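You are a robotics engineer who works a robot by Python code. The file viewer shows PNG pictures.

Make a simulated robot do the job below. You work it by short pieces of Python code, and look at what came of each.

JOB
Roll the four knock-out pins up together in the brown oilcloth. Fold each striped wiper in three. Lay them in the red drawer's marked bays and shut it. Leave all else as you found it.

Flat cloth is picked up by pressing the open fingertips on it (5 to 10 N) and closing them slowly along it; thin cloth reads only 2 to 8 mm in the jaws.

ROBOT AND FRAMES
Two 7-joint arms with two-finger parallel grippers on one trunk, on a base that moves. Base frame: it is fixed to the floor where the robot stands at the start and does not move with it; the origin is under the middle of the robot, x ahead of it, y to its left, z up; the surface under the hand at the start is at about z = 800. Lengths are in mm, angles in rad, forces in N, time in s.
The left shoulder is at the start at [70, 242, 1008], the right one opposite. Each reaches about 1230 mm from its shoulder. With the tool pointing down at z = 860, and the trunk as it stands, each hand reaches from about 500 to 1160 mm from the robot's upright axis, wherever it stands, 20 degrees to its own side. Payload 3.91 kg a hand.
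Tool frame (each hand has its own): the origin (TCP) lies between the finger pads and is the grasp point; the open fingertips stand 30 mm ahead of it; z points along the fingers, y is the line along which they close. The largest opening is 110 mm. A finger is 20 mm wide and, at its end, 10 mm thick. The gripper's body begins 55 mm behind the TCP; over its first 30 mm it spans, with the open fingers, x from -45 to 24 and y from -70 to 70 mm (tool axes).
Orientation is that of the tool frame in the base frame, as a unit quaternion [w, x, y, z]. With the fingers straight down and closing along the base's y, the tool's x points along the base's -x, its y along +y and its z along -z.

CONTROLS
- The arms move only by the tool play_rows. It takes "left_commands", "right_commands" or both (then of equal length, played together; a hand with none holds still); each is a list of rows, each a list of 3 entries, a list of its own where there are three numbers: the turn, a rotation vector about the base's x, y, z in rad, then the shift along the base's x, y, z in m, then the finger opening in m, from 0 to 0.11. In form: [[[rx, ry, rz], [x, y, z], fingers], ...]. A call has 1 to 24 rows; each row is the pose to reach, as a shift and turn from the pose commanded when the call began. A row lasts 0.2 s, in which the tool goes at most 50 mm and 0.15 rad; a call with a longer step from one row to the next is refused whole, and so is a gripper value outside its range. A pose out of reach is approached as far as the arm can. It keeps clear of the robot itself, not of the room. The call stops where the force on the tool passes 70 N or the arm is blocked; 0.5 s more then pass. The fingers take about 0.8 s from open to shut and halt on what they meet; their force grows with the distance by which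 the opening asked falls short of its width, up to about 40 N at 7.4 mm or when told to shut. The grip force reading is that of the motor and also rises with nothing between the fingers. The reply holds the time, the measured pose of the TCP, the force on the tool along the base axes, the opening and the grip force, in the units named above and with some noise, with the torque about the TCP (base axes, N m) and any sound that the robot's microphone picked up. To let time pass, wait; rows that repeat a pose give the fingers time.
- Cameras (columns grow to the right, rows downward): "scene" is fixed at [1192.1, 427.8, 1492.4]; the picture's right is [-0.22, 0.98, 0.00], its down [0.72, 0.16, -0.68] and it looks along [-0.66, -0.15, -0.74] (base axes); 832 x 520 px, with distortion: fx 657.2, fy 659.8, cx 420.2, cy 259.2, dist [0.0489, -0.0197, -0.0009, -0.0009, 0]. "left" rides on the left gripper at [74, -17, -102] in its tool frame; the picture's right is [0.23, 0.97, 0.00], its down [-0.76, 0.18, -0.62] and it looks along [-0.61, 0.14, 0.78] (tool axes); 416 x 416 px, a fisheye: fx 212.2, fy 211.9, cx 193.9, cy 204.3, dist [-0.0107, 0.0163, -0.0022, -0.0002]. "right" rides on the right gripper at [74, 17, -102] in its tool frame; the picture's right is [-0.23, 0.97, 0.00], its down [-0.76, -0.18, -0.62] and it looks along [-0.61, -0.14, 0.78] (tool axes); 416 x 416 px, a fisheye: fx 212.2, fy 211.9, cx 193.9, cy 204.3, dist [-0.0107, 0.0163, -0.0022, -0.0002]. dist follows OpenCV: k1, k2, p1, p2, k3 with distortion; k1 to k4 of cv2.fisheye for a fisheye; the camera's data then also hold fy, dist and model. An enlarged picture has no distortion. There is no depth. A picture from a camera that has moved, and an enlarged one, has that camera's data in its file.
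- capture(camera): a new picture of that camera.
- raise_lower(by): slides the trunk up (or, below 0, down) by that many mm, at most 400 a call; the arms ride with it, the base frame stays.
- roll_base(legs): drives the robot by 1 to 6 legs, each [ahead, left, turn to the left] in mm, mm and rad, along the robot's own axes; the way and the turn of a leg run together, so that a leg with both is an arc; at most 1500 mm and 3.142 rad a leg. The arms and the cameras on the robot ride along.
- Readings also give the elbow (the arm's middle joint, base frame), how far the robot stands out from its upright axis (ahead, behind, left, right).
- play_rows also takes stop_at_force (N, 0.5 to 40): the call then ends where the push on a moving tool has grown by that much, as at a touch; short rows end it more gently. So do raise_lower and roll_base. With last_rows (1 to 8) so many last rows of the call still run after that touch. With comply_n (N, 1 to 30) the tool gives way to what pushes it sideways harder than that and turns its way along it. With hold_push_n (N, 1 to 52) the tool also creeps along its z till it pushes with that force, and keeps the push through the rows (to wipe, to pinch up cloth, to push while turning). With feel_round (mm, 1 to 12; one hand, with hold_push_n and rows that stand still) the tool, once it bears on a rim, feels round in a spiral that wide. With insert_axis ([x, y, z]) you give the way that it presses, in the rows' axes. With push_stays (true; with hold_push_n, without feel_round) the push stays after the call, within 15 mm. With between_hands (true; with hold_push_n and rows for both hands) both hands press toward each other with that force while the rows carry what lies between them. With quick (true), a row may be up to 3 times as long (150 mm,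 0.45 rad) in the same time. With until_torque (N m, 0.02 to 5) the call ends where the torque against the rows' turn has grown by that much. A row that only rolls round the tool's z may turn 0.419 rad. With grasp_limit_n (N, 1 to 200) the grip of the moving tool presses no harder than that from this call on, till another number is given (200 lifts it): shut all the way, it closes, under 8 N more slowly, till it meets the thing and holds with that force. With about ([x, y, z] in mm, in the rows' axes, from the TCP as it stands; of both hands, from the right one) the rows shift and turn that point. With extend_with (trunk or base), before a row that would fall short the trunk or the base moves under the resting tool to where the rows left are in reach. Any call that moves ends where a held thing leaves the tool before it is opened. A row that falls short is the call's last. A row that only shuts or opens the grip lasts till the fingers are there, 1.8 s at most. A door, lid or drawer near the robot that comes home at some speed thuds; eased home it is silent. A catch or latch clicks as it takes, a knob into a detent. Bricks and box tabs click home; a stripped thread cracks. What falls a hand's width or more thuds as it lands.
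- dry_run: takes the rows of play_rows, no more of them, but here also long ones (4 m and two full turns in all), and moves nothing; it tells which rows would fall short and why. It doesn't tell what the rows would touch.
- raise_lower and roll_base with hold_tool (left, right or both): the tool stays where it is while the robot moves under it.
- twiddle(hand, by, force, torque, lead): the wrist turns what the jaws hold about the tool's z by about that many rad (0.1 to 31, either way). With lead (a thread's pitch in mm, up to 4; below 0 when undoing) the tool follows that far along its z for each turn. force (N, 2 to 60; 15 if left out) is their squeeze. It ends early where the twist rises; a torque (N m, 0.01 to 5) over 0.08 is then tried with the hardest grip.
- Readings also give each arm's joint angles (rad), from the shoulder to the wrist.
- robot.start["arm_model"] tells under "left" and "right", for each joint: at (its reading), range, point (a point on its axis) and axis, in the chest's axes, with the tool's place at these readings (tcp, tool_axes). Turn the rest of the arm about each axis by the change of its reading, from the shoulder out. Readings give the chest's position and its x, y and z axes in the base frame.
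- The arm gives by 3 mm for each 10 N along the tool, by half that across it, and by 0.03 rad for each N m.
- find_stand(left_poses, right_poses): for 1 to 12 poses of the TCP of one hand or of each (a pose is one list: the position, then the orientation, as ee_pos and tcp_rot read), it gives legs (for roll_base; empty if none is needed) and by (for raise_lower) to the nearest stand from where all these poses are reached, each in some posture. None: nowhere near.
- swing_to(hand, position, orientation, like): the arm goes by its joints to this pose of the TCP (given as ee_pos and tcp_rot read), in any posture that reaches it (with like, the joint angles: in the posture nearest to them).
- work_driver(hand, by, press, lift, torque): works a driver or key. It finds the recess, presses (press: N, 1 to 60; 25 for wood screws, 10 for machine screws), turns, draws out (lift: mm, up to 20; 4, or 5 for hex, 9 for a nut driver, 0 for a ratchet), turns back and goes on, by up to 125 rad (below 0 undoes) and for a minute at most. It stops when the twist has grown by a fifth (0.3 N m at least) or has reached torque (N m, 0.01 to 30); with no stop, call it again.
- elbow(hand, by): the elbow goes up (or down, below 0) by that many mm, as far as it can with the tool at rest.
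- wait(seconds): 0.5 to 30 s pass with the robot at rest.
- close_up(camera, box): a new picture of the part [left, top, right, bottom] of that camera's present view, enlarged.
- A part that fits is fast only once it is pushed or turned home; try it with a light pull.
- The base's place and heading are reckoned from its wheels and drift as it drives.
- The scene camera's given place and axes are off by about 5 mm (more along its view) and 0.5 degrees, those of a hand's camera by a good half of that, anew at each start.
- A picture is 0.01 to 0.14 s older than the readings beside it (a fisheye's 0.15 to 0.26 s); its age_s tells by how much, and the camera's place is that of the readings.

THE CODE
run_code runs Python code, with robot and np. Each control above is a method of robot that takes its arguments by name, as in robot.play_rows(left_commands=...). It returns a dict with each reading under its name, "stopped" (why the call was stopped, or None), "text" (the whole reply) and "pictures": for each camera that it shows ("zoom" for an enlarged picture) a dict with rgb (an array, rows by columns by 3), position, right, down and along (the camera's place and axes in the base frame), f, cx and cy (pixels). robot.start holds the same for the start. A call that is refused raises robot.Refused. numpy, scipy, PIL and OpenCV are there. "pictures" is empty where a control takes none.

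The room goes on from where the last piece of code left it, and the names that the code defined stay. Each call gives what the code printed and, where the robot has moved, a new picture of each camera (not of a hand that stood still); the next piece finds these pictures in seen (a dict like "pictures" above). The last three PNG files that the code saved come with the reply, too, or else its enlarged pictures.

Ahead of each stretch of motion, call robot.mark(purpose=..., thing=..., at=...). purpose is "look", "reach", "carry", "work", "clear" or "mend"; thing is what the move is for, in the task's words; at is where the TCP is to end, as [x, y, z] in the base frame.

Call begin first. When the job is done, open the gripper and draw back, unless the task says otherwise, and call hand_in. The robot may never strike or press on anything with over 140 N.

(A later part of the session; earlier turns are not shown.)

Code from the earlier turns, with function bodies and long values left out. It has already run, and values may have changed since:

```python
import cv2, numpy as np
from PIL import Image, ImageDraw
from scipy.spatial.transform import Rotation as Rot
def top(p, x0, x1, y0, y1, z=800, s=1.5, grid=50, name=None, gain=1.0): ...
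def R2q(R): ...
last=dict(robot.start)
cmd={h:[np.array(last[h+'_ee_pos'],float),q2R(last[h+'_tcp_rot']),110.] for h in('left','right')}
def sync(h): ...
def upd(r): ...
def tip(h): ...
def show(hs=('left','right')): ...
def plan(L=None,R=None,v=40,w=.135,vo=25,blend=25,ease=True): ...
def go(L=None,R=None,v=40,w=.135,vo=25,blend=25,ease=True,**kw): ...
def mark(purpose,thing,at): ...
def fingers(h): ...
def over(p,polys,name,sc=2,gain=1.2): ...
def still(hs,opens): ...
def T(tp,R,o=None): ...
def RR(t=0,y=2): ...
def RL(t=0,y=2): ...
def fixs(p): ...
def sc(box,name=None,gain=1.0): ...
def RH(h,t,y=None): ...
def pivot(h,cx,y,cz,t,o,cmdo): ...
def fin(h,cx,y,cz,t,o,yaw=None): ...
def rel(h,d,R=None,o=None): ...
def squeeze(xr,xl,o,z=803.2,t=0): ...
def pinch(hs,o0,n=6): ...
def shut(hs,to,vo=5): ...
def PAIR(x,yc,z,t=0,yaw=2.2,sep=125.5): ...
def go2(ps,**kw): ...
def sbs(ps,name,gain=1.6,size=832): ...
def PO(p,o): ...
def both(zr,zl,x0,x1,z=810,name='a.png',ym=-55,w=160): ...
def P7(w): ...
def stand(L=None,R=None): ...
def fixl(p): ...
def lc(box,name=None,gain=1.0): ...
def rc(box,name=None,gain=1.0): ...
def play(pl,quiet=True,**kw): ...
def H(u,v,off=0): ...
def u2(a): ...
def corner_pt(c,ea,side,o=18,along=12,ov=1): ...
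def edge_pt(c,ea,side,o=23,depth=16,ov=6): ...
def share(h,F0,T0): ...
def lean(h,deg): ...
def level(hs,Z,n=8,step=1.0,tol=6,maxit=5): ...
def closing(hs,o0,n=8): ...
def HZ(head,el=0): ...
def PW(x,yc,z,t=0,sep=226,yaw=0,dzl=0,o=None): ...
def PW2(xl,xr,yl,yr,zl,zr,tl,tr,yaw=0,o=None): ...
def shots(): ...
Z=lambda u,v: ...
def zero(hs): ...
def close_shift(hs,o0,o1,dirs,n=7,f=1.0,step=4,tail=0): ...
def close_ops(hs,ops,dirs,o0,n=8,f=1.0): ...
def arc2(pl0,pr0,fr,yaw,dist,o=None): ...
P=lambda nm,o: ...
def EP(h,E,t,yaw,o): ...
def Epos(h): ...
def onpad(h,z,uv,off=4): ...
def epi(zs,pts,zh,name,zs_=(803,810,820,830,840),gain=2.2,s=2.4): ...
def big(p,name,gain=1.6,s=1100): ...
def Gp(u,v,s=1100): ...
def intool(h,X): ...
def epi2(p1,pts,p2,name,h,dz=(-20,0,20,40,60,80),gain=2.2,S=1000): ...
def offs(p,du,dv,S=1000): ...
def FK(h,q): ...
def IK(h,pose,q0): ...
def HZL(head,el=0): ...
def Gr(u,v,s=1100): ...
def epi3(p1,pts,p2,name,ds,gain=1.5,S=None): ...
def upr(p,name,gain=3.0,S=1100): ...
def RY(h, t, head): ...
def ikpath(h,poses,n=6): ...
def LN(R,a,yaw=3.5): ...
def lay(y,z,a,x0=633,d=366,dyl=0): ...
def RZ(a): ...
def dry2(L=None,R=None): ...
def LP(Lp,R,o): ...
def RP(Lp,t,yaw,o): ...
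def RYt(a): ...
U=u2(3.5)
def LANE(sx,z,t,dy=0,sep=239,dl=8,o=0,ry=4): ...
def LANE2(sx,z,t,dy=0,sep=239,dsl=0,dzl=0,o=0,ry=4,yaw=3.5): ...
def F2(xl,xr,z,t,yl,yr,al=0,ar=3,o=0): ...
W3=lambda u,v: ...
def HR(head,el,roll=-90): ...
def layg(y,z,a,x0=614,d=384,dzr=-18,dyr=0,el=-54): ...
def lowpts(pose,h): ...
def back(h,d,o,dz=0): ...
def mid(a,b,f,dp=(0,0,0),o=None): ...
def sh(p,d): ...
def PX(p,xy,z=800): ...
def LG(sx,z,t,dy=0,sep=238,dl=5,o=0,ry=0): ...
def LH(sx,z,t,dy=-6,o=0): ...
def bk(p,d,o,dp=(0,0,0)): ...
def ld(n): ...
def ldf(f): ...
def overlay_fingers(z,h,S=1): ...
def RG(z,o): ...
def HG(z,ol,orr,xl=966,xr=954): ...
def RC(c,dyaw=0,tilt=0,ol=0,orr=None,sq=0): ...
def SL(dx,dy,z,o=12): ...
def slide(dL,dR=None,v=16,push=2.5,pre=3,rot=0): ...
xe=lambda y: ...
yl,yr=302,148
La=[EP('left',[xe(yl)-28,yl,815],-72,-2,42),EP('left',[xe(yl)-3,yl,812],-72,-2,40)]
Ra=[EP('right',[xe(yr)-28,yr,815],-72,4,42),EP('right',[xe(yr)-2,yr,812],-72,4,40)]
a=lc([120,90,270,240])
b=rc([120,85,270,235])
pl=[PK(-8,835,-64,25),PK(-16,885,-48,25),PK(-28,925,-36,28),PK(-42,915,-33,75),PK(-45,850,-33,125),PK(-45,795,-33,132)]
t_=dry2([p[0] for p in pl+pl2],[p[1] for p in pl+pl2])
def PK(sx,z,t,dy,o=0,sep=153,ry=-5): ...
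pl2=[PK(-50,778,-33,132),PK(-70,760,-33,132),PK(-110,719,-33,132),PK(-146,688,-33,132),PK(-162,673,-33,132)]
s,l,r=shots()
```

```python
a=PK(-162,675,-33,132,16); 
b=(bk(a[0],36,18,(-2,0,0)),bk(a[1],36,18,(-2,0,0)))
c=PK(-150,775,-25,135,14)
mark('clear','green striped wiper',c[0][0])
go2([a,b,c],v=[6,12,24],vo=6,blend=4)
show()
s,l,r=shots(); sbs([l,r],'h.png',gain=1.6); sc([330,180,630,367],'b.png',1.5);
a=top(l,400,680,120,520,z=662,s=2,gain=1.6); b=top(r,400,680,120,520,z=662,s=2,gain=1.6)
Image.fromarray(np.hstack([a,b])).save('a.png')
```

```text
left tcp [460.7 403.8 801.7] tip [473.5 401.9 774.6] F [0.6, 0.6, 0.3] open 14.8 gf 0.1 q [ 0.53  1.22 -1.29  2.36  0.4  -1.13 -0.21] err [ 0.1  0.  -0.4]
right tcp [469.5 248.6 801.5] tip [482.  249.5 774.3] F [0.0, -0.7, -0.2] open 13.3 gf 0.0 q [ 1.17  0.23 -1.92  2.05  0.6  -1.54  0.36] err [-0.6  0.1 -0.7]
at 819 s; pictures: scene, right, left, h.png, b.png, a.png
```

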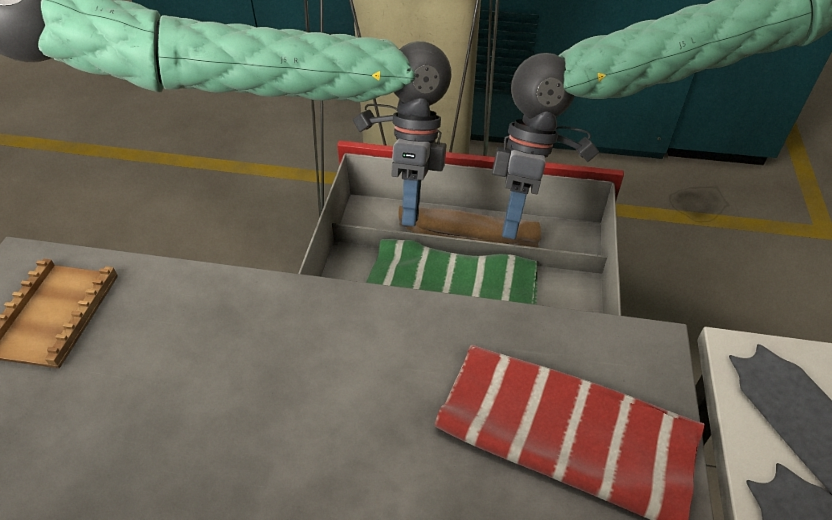

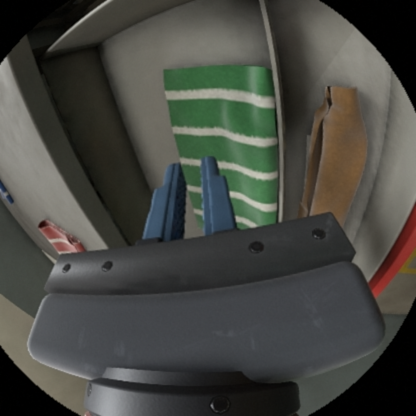

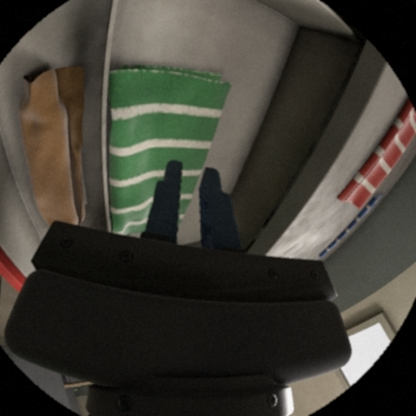

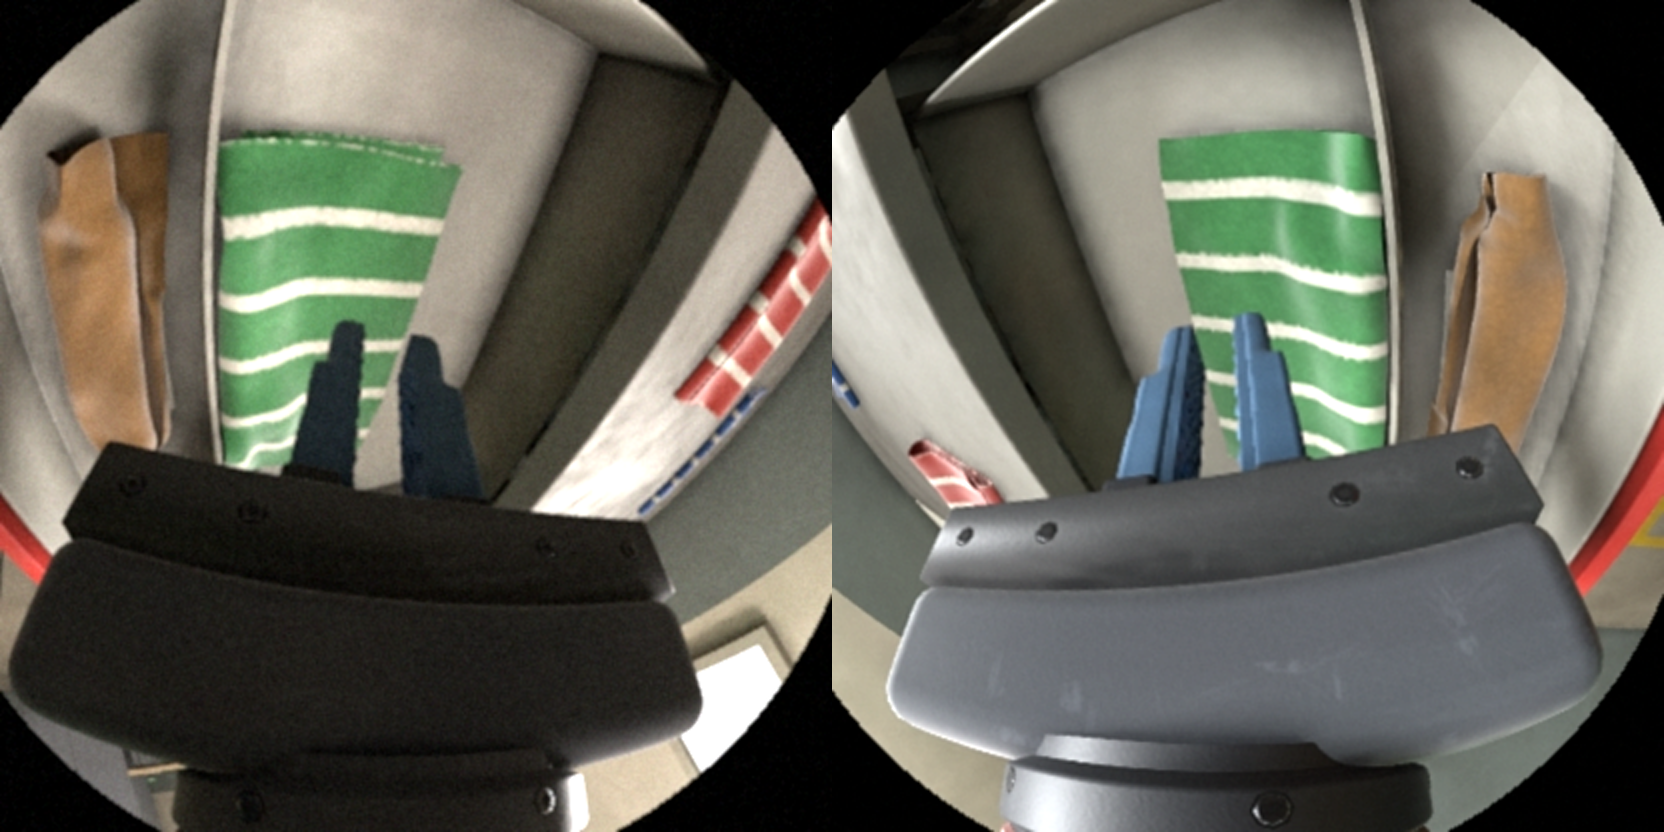

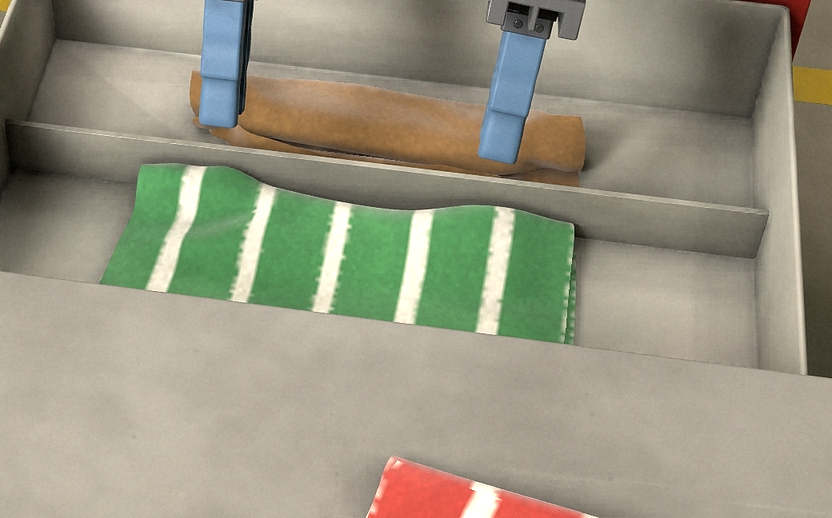

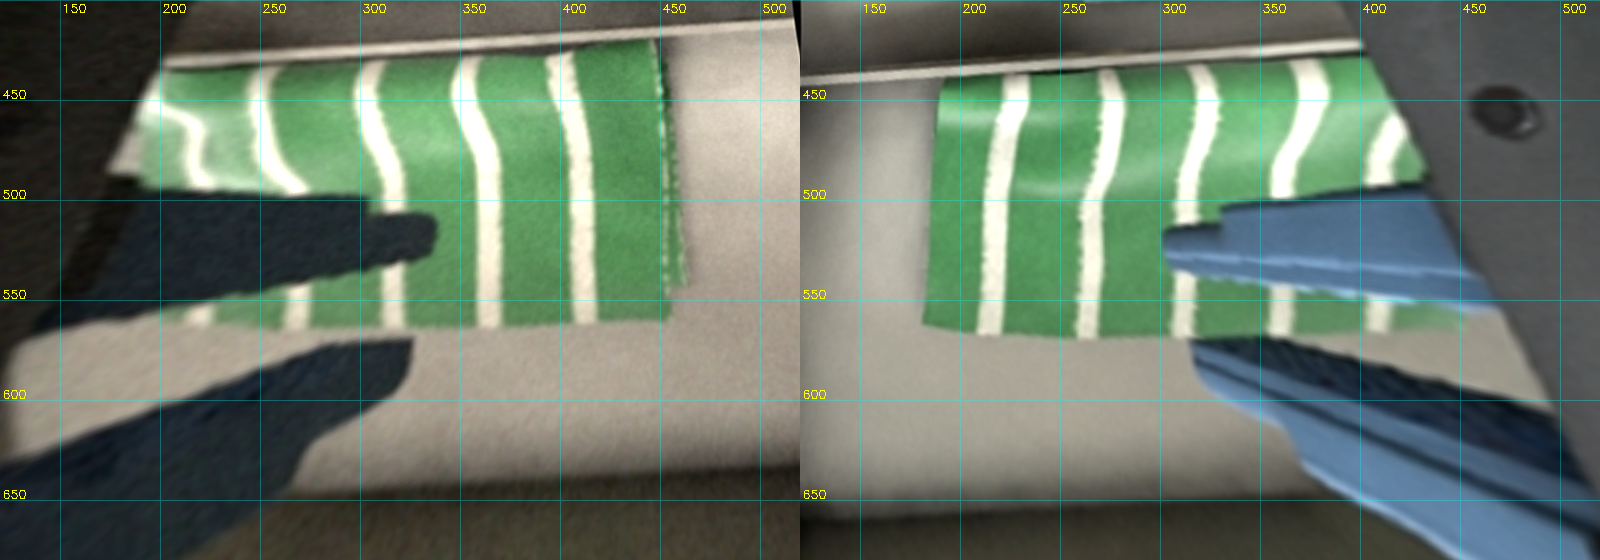

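```python
def PS(sx,z,t,dy=128,o=12,sep=153): return LANE(sx,z-800,t,dy,sep,0,o,0)
ps=[PS(-122,715,-8),PS(-118,675,0),PS(-118,661,0)]
t_=dry2([p[0] for p in ps],[p[1] for p in ps]); print(t_)
mark('mend','green striped wiper',PS(-93,659,0)[0][0])
go2(ps[:2],v=[22,14],blend=12)
go2(ps[2:],v=5,stop_at_force=3)
show()
d=[tuple(U[:2]*26)]
slide(d,d,v=8,pre=4)
show()
s,l,r=shots(); sbs([l,r],'h.png',gain=1.6); sc([330,180,630,367],'b.png',1.5);
```

```text
every row is in reach
left tcp [506.  397.3 690.3] tip [506.  397.3 660.3] F [0.7, 0.3, 0.9] open 11.8 gf 0.1 q [ 0.64  1.01 -1.34  2.01  0.87 -1.27 -0.46] err [ 0.3  0.4 -0.7]
right tcp [514.5 244.2 690.2] tip [514.4 244.2 660.2] F [-0.5, -0.6, -0.7] open 13.3 gf 0.4 q [ 1.08  0.24 -1.85  1.73  1.   -1.28  0.01] err [-0.6 -0.  -0.8]
9 rows
left tcp [532.2 398.3 687.9] tip [532.2 398.3 657.9] F [0.3, 0.4, 2.6] open 11.8 gf 0.1 q [ 0.66  0.99 -1.33  1.96  0.9  -1.27 -0.5 ] err [0. 0. 0.]
right tcp [539.8 246.2 687.9] tip [539.7 246.2 657.9] F [-0.8, -0.9, 2.3] open 11.8 gf 0.0 q [ 1.08  0.24 -1.84  1.68  1.03 -1.28 -0.04] err [0. 0. 0.]
at 825 s; pictures: scene, right, left, h.png, b.png
```

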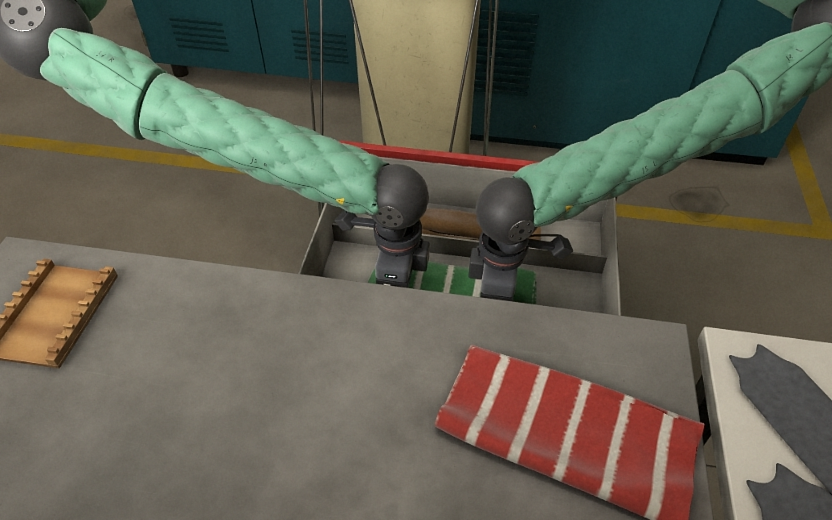

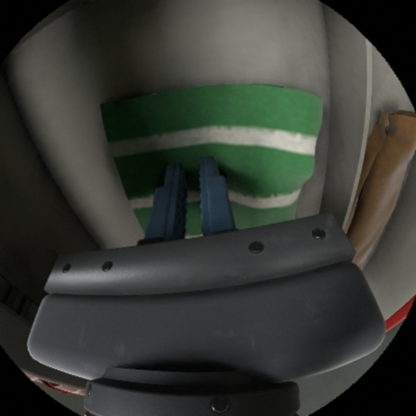

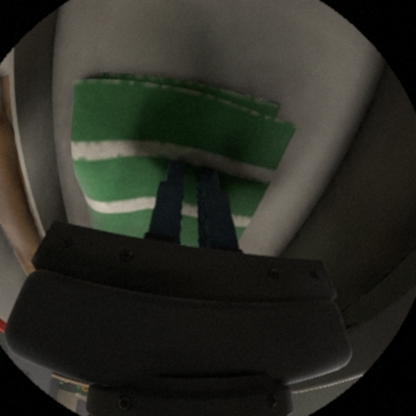

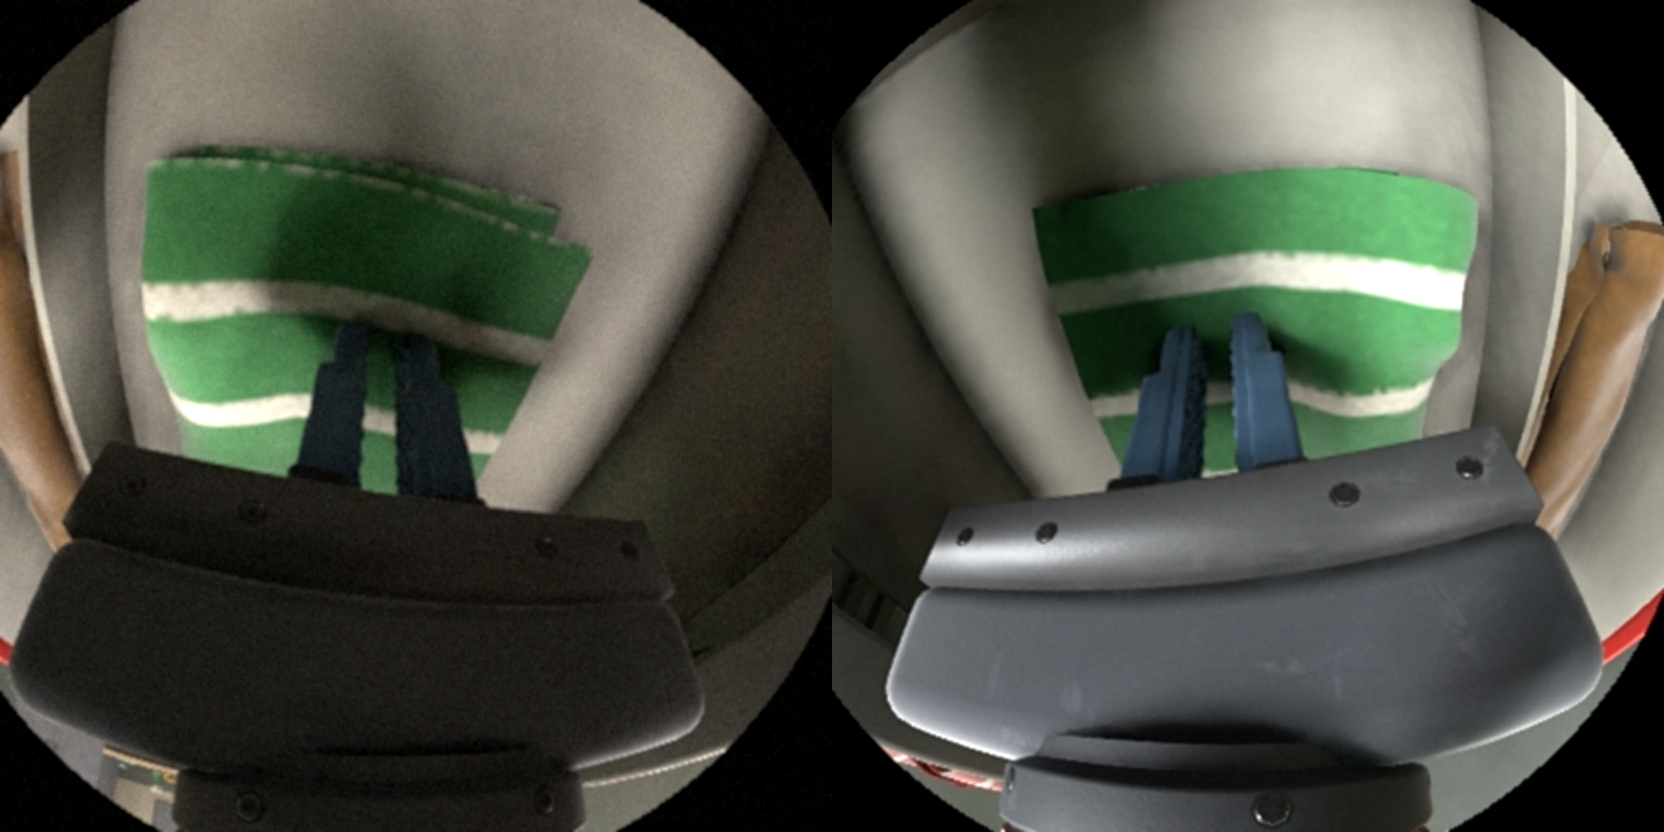

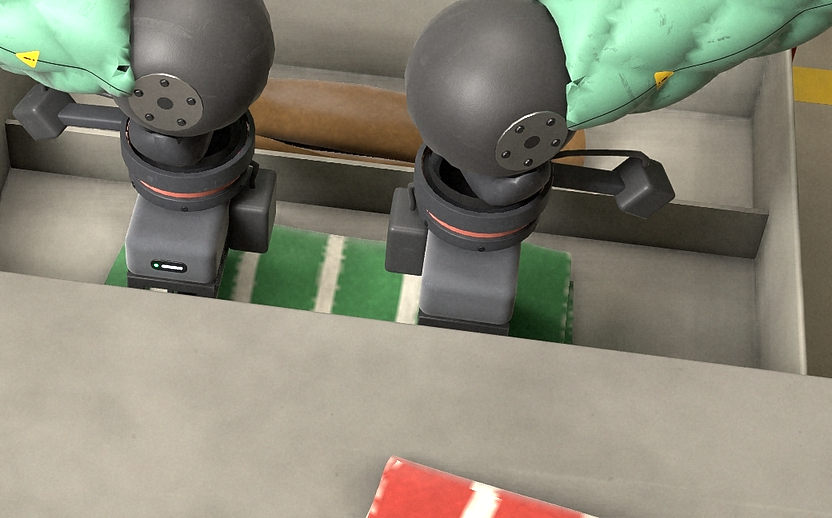

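```python
for t in(-20,-28,-36):
    print(t,dry2([T([1088,300,812],RL(t,2),12)],[T([1094,140,812],RR(t,2),12)]))
def BL(x,z,t,dy=0,o=12): return T([x-2.5,300+dy,z],RL(t,2),o),T([x+2.5,142+dy,z],RR(t,2),o)
ps=[PS(-94,700,-3),PS(-92,790,-10),PS(-60,850,-16,118),BL(760,880,-22,70),BL(1010,875,-28,5),BL(1075,845,-30)]
print(dry2([p[0] for p in ps],[p[1] for p in ps]))
```

```text
-20 right hand would fall short: row 1 (row 1: the arm is stretched; short by 12.0 mm and 0.0 rad; the last pose is in reach with the trunk moved by -50.0 mm; with extend_with the robot looks for a place from which the rows are in reach)
-28 every row is in reach
-36 every row is in reach
every row is in reach
at 825 s; pictures: scene
```

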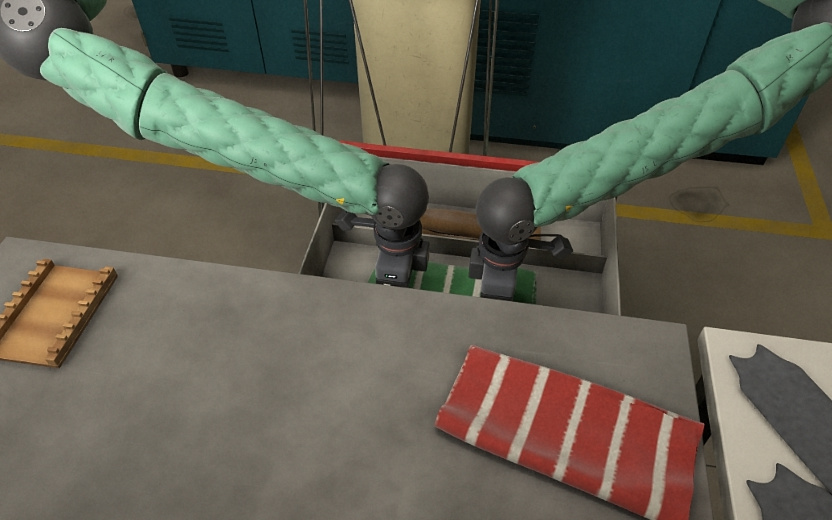

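```python
mark('clear','green striped wiper',ps[1][0][0])
go2(ps[:2],v=[16,28],blend=10)
s,l,r=shots(); gl,gr=l,r
a=top(l,400,680,120,520,z=662,s=2,gain=1.6); b=top(r,400,680,120,520,z=662,s=2,gain=1.6)
Image.fromarray(np.hstack([a,b])).save('a.png'); sc([330,180,630,367],'b.png',1.5)
mark('reach','blue striped wiper',ps[-1][0][0])
go2(ps[2:],v=[30,44,44,26],blend=25)
show()
s,l,r=shots()
a=top(l,980,1230,40,400,z=806,s=2,gain=1.6); b=top(r,980,1230,40,400,z=806,s=2,gain=1.6)
Image.fromarray(np.hstack([a,b])).save('c.png')
```

```text
left tcp [1058.   300.   870.4] tip [1072.9  300.5  844.4] F [0.6, 0.8, 0.5] open 11.8 gf 0.1 q [ 1.12  0.4  -1.19  1.03  0.8  -1.08 -0.89] err [ 0.5  0.5 -0.6]
right tcp [1064.2  140.8  869.7] tip [1079.1  141.5  843.7] F [0.6, -0.7, -0.1] open 11.8 gf 0.0 q [ 1.32  0.11 -1.65  0.81  1.05 -0.94 -0.7 ] err [ 1.7 -0.7 -1.3]
at 831 s; pictures: scene, right, left, a.png, b.png, c.png
```

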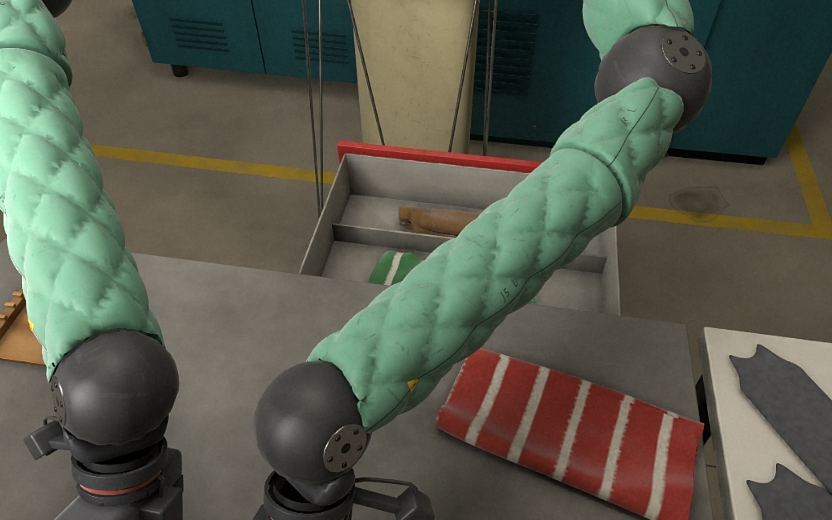

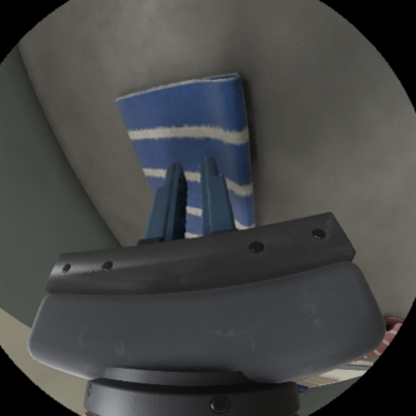

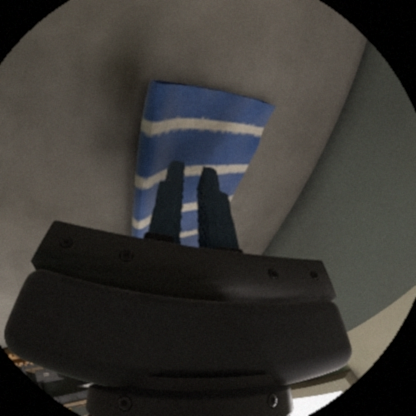

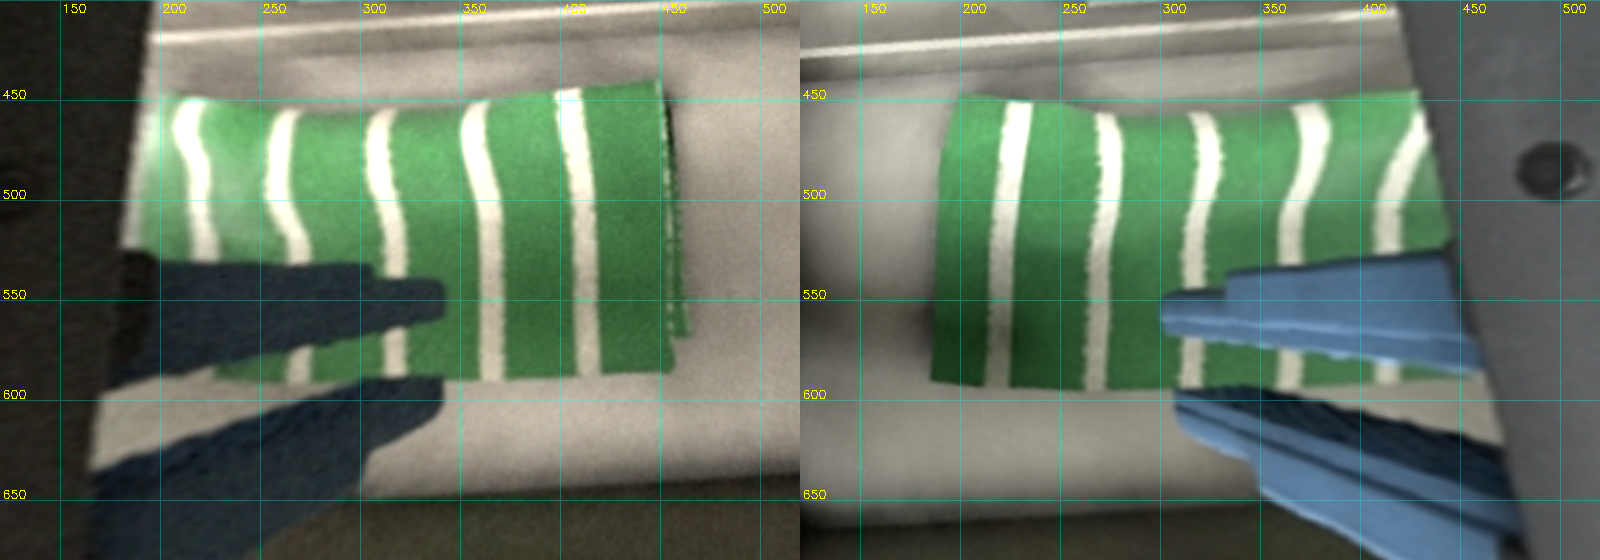

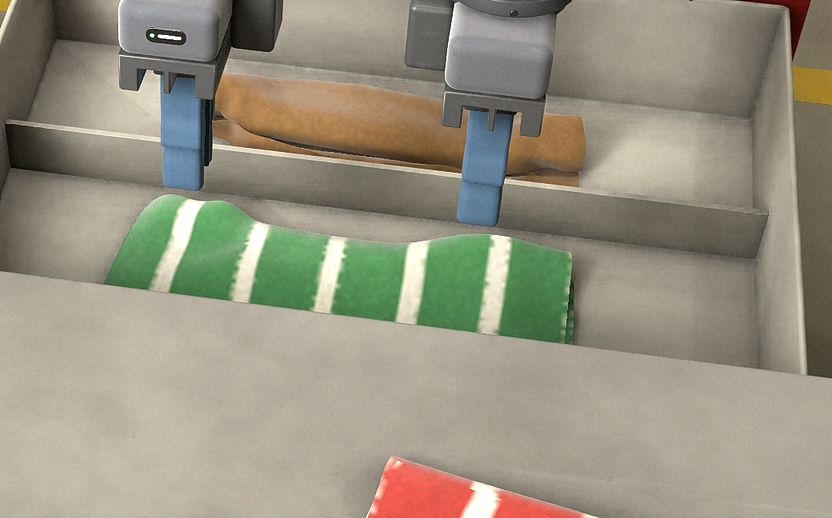

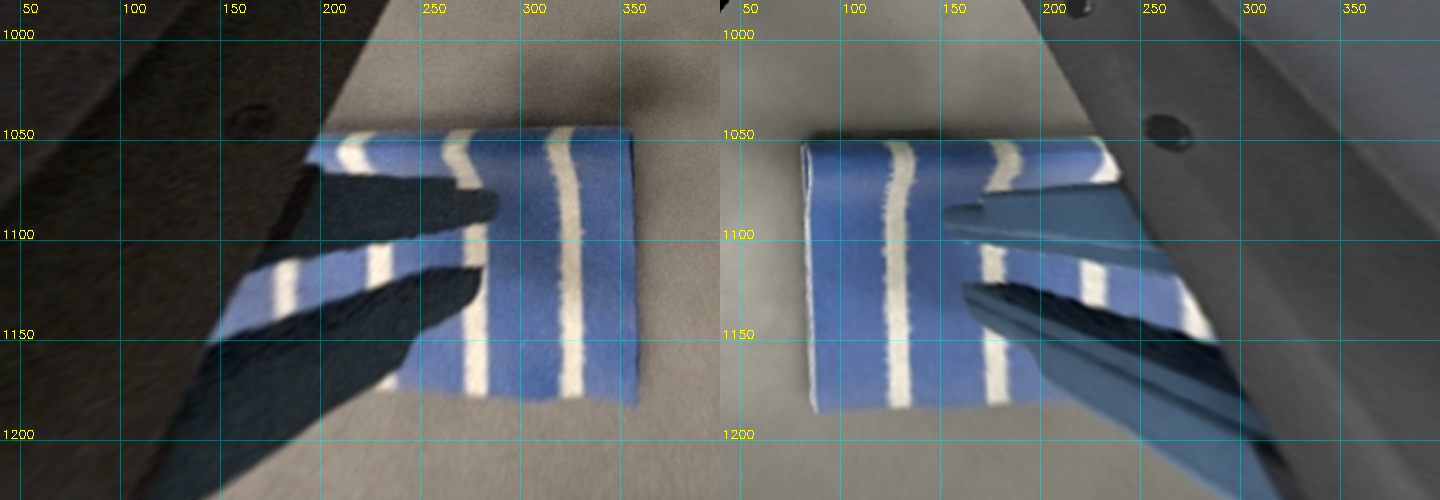

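```python
a=(T([1096,298,812],RL(-33,2),12),T([1102,144,812],RR(-33,2),12))
t_=dry2([a[0]],[a[1]]); print(t_)
if 'every row' in t_:
    mark('reach','blue striped wiper',a[0][0])
    go2([(sh(a[0],[-2,0,12]),sh(a[1],[-2,0,12])),a],v=[14,6],blend=5)
    show()
    mark('carry','blue striped wiper',a[0][0]+[-440,5,0])
    slide([(-60,-7)],[(-60,-7)],v=14,pre=4,push=2.2)
    show()
    s,l,r=shots(); sbs([l,r],'h.png',gain=1.6)
```

```text
every row is in reach
left tcp [1080.3  298.   836.7] tip [1096.6  298.5  811.5] F [0.6, 0.9, 1.9] open 11.8 gf 0.0 q [ 1.1   0.35 -1.19  0.91  0.75 -0.97 -0.91] err [ 0.6  0.6 -0.5]
right tcp [1086.8  142.9  836.6] tip [1103.   143.7  811.4] F [0.3, -0.9, 3.1] open 11.8 gf 0.1 q [ 1.28  0.04 -1.64  0.64  1.03 -0.84 -0.76] err [ 1.1 -0.5 -0.6]
10 rows
left tcp [1028.4  290.8  835.4] tip [1044.9  291.3  810.4] F [3.5, 1.7, 19.8] open 10.4 gf 0.2 q [ 1.05  0.43 -1.19  1.11  0.69 -1.02 -0.8 ] err [0. 0. 0.]
right tcp [1034.1  136.9  835.6] tip [1050.7  137.6  810.6] F [3.3, -0.3, 21.6] open 10.4 gf 0.1 q [ 1.28  0.16 -1.66  0.92  0.91 -0.9  -0.56] err [0. 0. 0.]
at 835 s; pictures: scene, right, left, h.png
```

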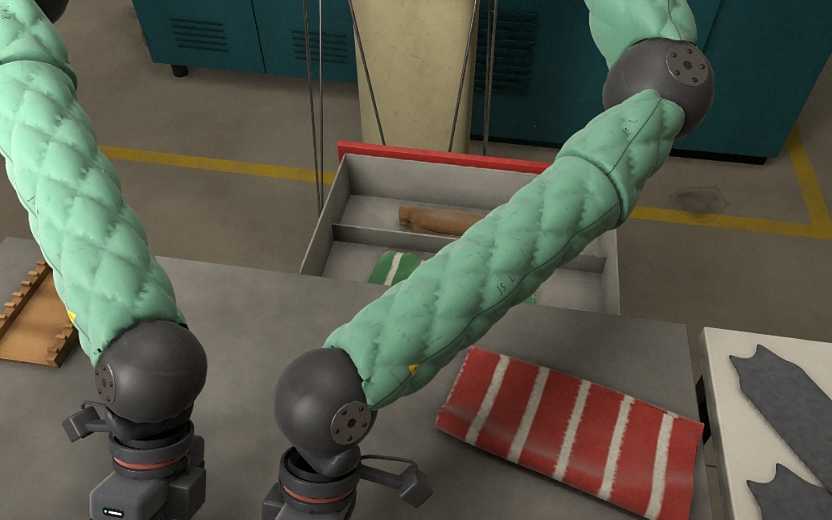

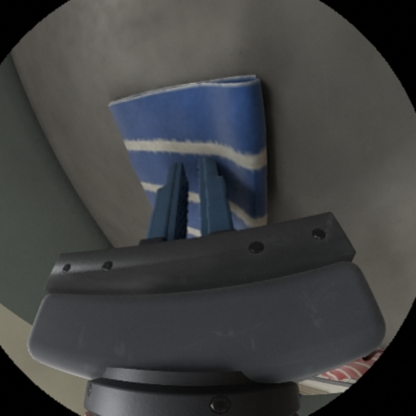

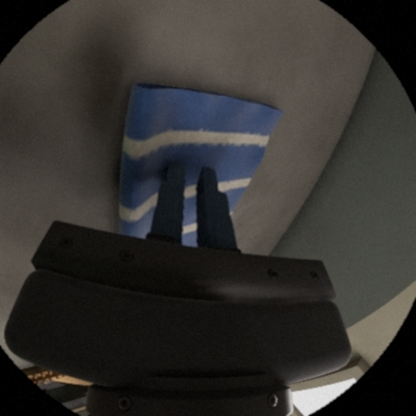

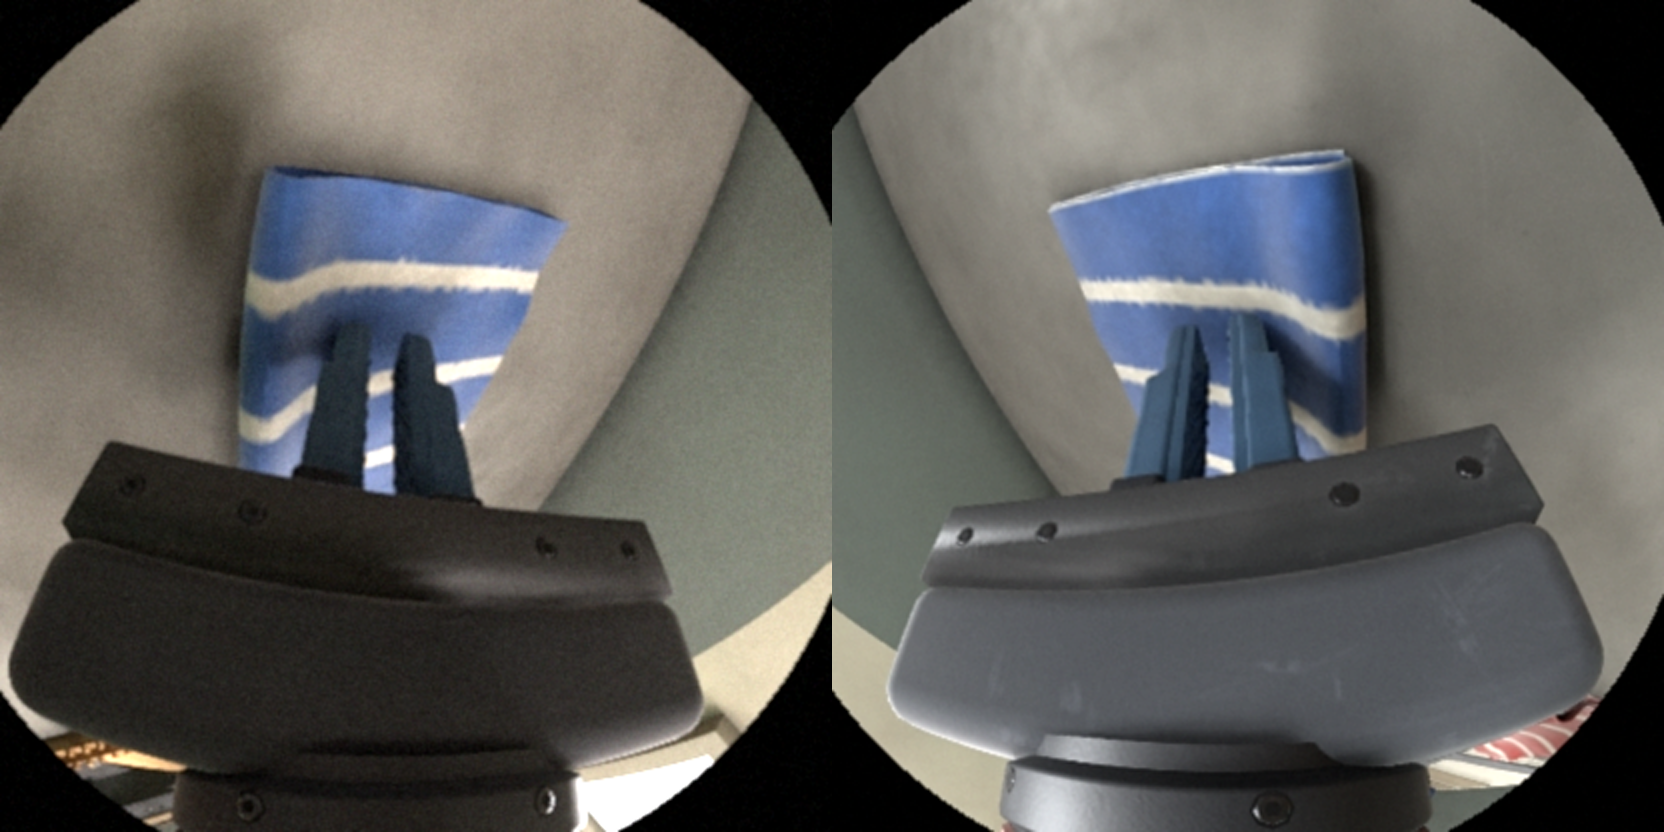

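```python
def nudge(dl,dr):
    r_=upd(robot.play_rows(left_commands=[[[0,0,0],[float(a)/1000 for a in dl],cmd['left'][2]/1000]]*2,right_commands=[[[0,0,0],[float(a)/1000 for a in dr],cmd['right'][2]/1000]]*2))
    sync('left'); sync('right'); show()
nudge([-3,0,4.5],[-3,0,5])
```

```text
left tcp [1025.4  290.5  835.6] tip [1041.9  291.   810.5] F [3.0, 0.5, 14.8] open 10.7 gf 0.1 q [ 1.04  0.44 -1.19  1.13  0.69 -1.03 -0.79] err [0. 0. 0.]
right tcp [1031.7  136.9  835.9] tip [1048.2  137.6  810.8] F [2.2, -0.7, 14.4] open 10.7 gf 0.2 q [ 1.28  0.17 -1.66  0.94  0.91 -0.91 -0.56] err [0. 0. 0.]
at 836 s; pictures: scene, left
```

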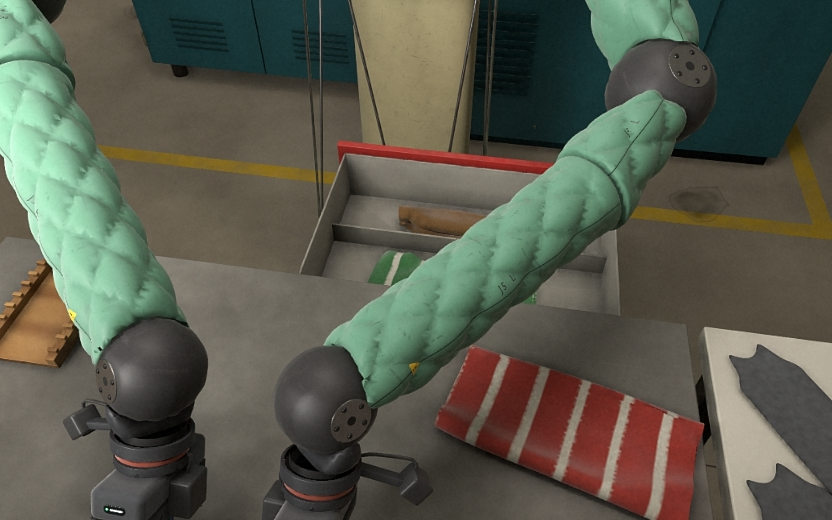

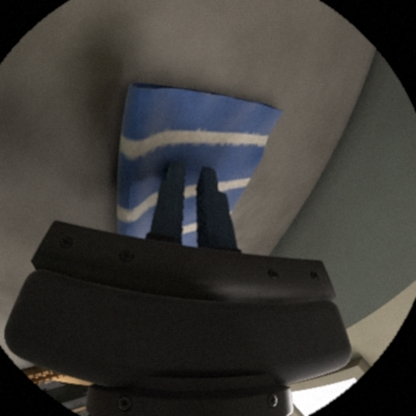

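```python
nudge([-12,0,7],[-12,0,6.5])
```

```text
left tcp [1012.2  291.2  836.9] tip [1028.4  291.7  811.7] F [0.9, 0.3, 1.4] open 11.8 gf 0.0 q [ 1.04  0.47 -1.19  1.19  0.68 -1.06 -0.77] err [0. 0. 0.]
right tcp [1018.6  136.6  837.2] tip [1034.9  137.3  812. ] F [0.3, -0.2, 0.6] open 11.8 gf 0.1 q [ 1.28  0.2  -1.66  1.01  0.88 -0.94 -0.52] err [0. 0. 0.]
at 836 s; pictures: scene, right, left
```

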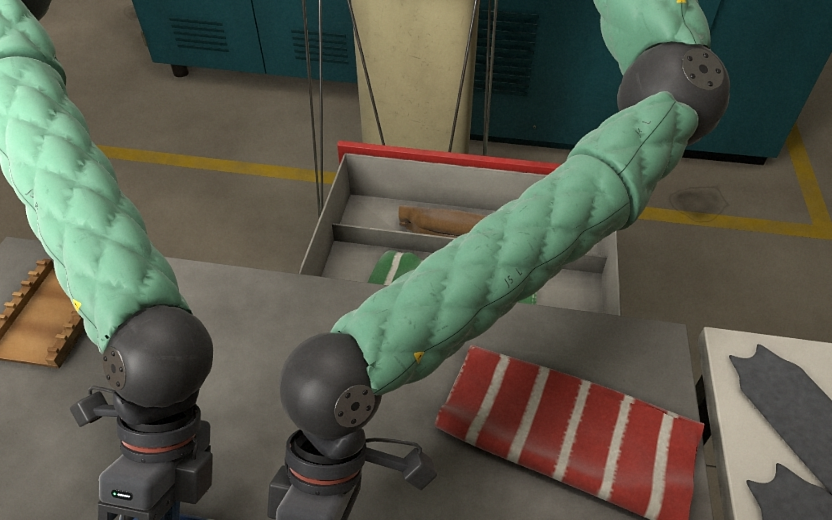

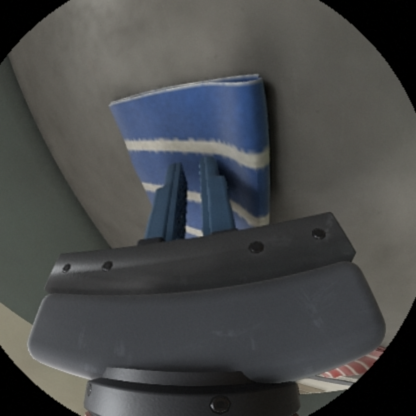

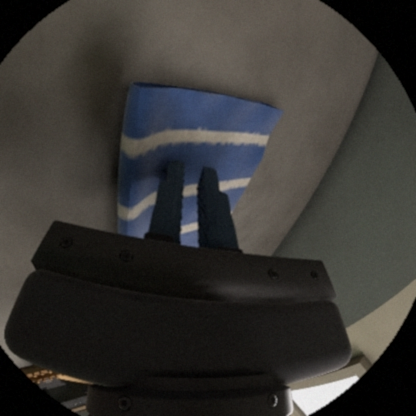

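```python
def slide(dL,dR=None,v=16,push=2.5,pre=3,rot=0,**kw):
    Wp={}
    for h,d in(('left',dL),('right',dR)):
        if d is None: continue
        p,R,o=cmd[h]; n=len(d)
        Wp[h]=[(p+np.array([a[0],a[1],0.]),Rot.from_rotvec([0,0,np.radians(rot*(i+1)/n)])*R,o) for i,a in enumerate(d)]
    pl=plan(Wp.get('left'),Wp.get('right'),v=v,blend=15)
    for h in pl: pl[h]=[(cmd[h][0].copy(),cmd[h][1],cmd[h][2])]*pre+pl[h]
    print(len(list(pl.values())[0]),'rows')
    return play(pl,hold_push_n=push,**kw)
try:
    slide([(-110,0)],[(-110,0)],v=18,pre=2,push=2.5,insert_axis=[0,0,-1])
except robot.Refused as e: print(e)
show()
s,l,r=shots(); sbs([l,r],'h.png',gain=1.6)
```

```text
10 rows
left tcp [901.2 291.  836.3] tip [917.5 291.5 811.1] F [1.2, 0.4, 3.6] open 11.5 gf 0.0 q [ 0.94  0.61 -1.19  1.53  0.59 -1.17 -0.61] err [0. 0. 0.]
right tcp [907.9 136.6 836.4] tip [924.2 137.3 811.2] F [0.3, -1.0, 4.6] open 11.5 gf 0.0 q [ 1.25  0.34 -1.67  1.38  0.73 -1.08 -0.3 ] err [0. 0. 0.]
at 839 s; pictures: scene, right, left, h.png
```

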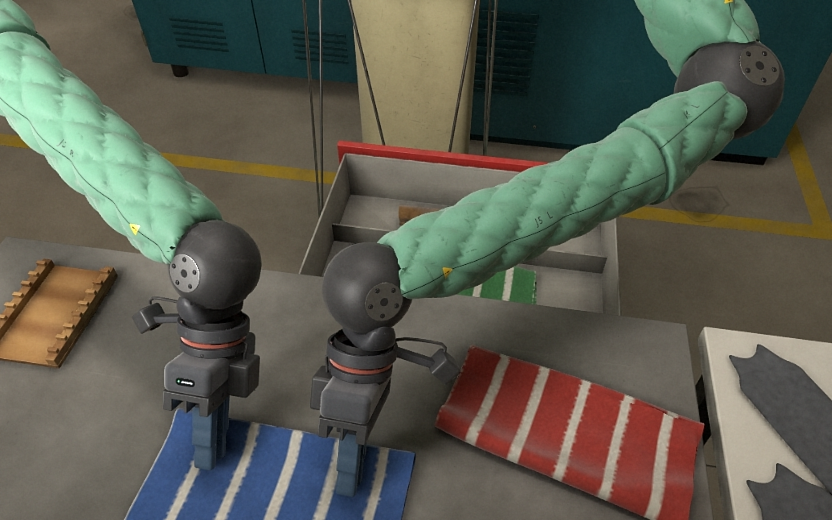

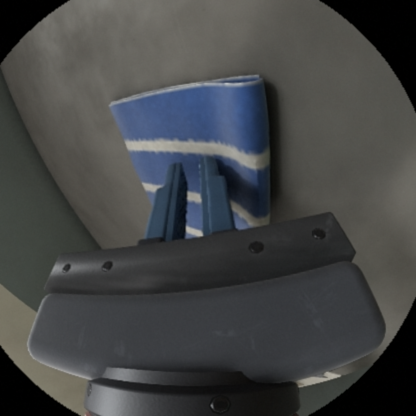

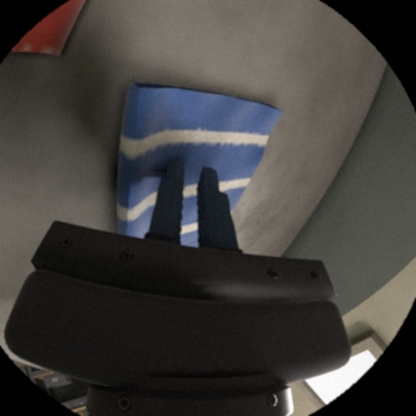

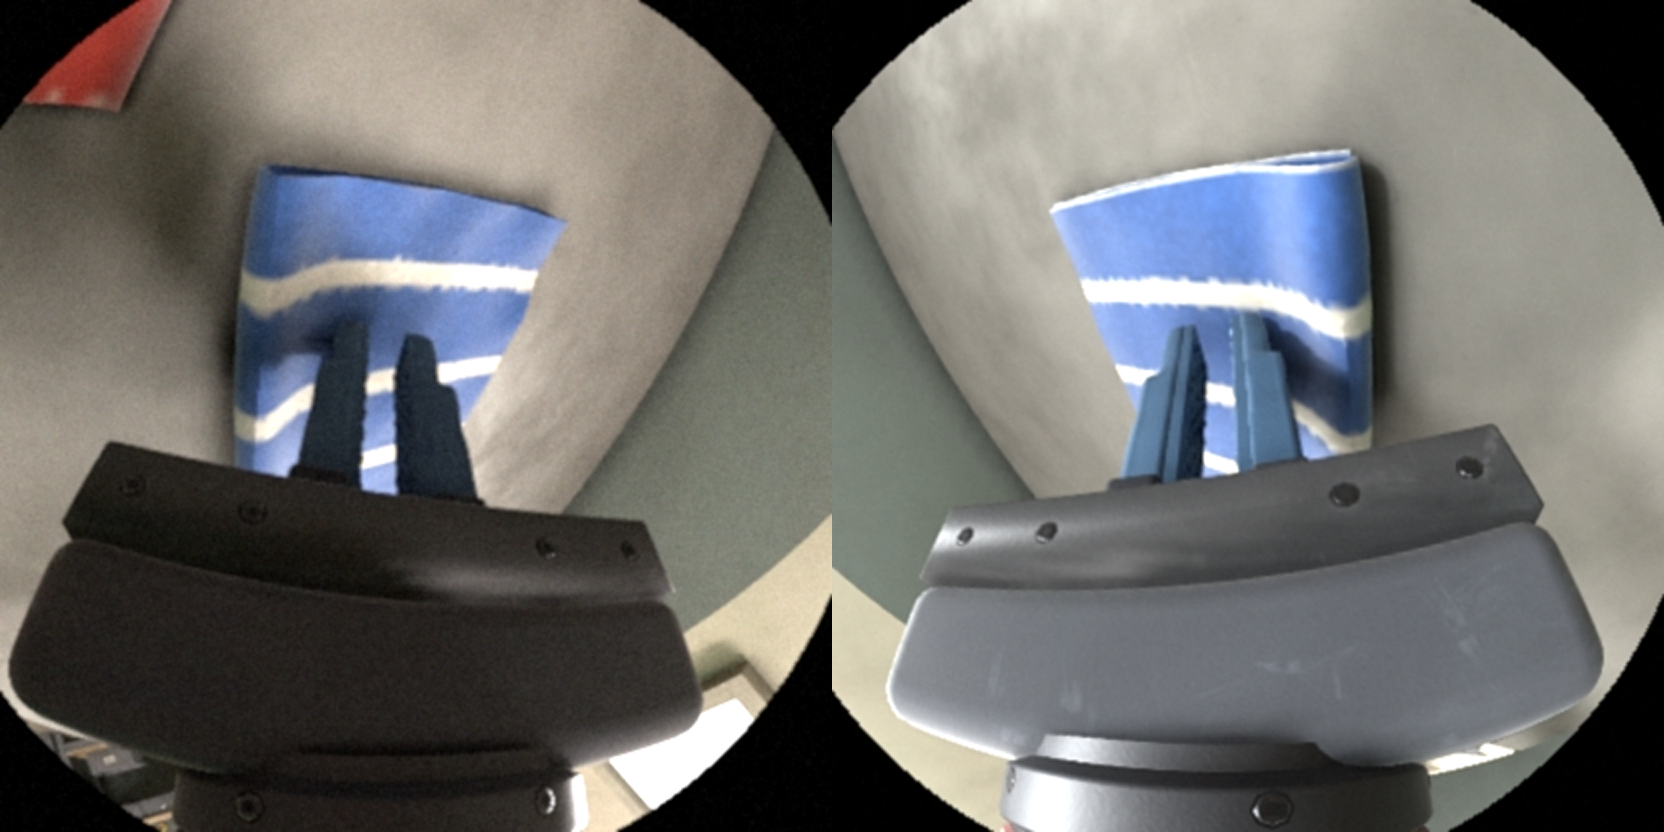

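```python
slide([(-170,0),(-257,10.5)],[(-170,0),(-254.5,10.5)],v=20,pre=0,push=2.2,insert_axis=[0,0,-1])
show()
s,l,r=shots(); sbs([l,r],'h.png',gain=1.5)
pl=tip('left'); pr=tip('right'); yl,yr=302,148
Lp_=[T(pl+[-3,0,26],RL(-35,2),14),T([612,yl,852],RL(-50,0),30),EP('left',[xe(yl)-48,yl,848],-68,-2,44),EP('left',[xe(yl)-42,yl,826],-72,-2,44)]
Rp_=[T(pr+[-3,0,26],RR(-35,2),14),T([622,yr,852],RR(-50,4),30),EP('right',[xe(yr)-48,yr,848],-68,4,44),EP('right',[xe(yr)-42,yr,826],-72,4,44)]
t_=dry2(Lp_,Rp_); print(t_)
if 'every row' in t_ and not last['stopped']:
    mark('reach','blue striped wiper',Lp_[-1][0])
    go(L=Lp_,R=Rp_,v=[14,26,26,14],blend=10)
    show()
    s,l,r=shots()
    top(s,560,860,20,450,name='t.png',s=2.4,gain=1.3);
    zl=lc([120,70,270,230]); zr=rc([120,65,270,225]); sbs([zl,zr],'a.png',1.5,800)
```

```text
14 rows
left tcp [645.  301.4 836.4] tip [661.3 301.9 811.2] F [0.5, 0.9, 2.6] open 11.8 gf 0.1 q [ 0.7   0.87 -1.2   2.11  0.4  -1.35 -0.33] err [0. 0. 0.]
right tcp [653.8 146.7 837. ] tip [670.1 147.4 811.8] F [0.3, -0.6, 1.2] open 11.8 gf 0.0 q [ 1.13  0.47 -1.7   1.95  0.5  -1.41  0.03] err [0. 0. 0.]
every row is in reach
left tcp [551.9 303.8 813.1] tip [580.4 302.8 803.9] F [0.7, 1.0, 1.0] open 44.0 gf 0.0 q [ 0.41  0.94 -1.3   2.2  -0.68 -1.19  0.06] err [-0.2  0.6 -1.2]
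right tcp [561.2 145.7 813.5] tip [589.7 147.7 804.3] F [0.8, 0.2, 1.0] open 44.0 gf 0.0 q [ 1.03  0.44 -1.98  2.05 -0.42 -1.66  0.32] err [-0.9  0.2 -0.8]
at 844 s; pictures: scene, right, left, h.png, t.png, a.png
```

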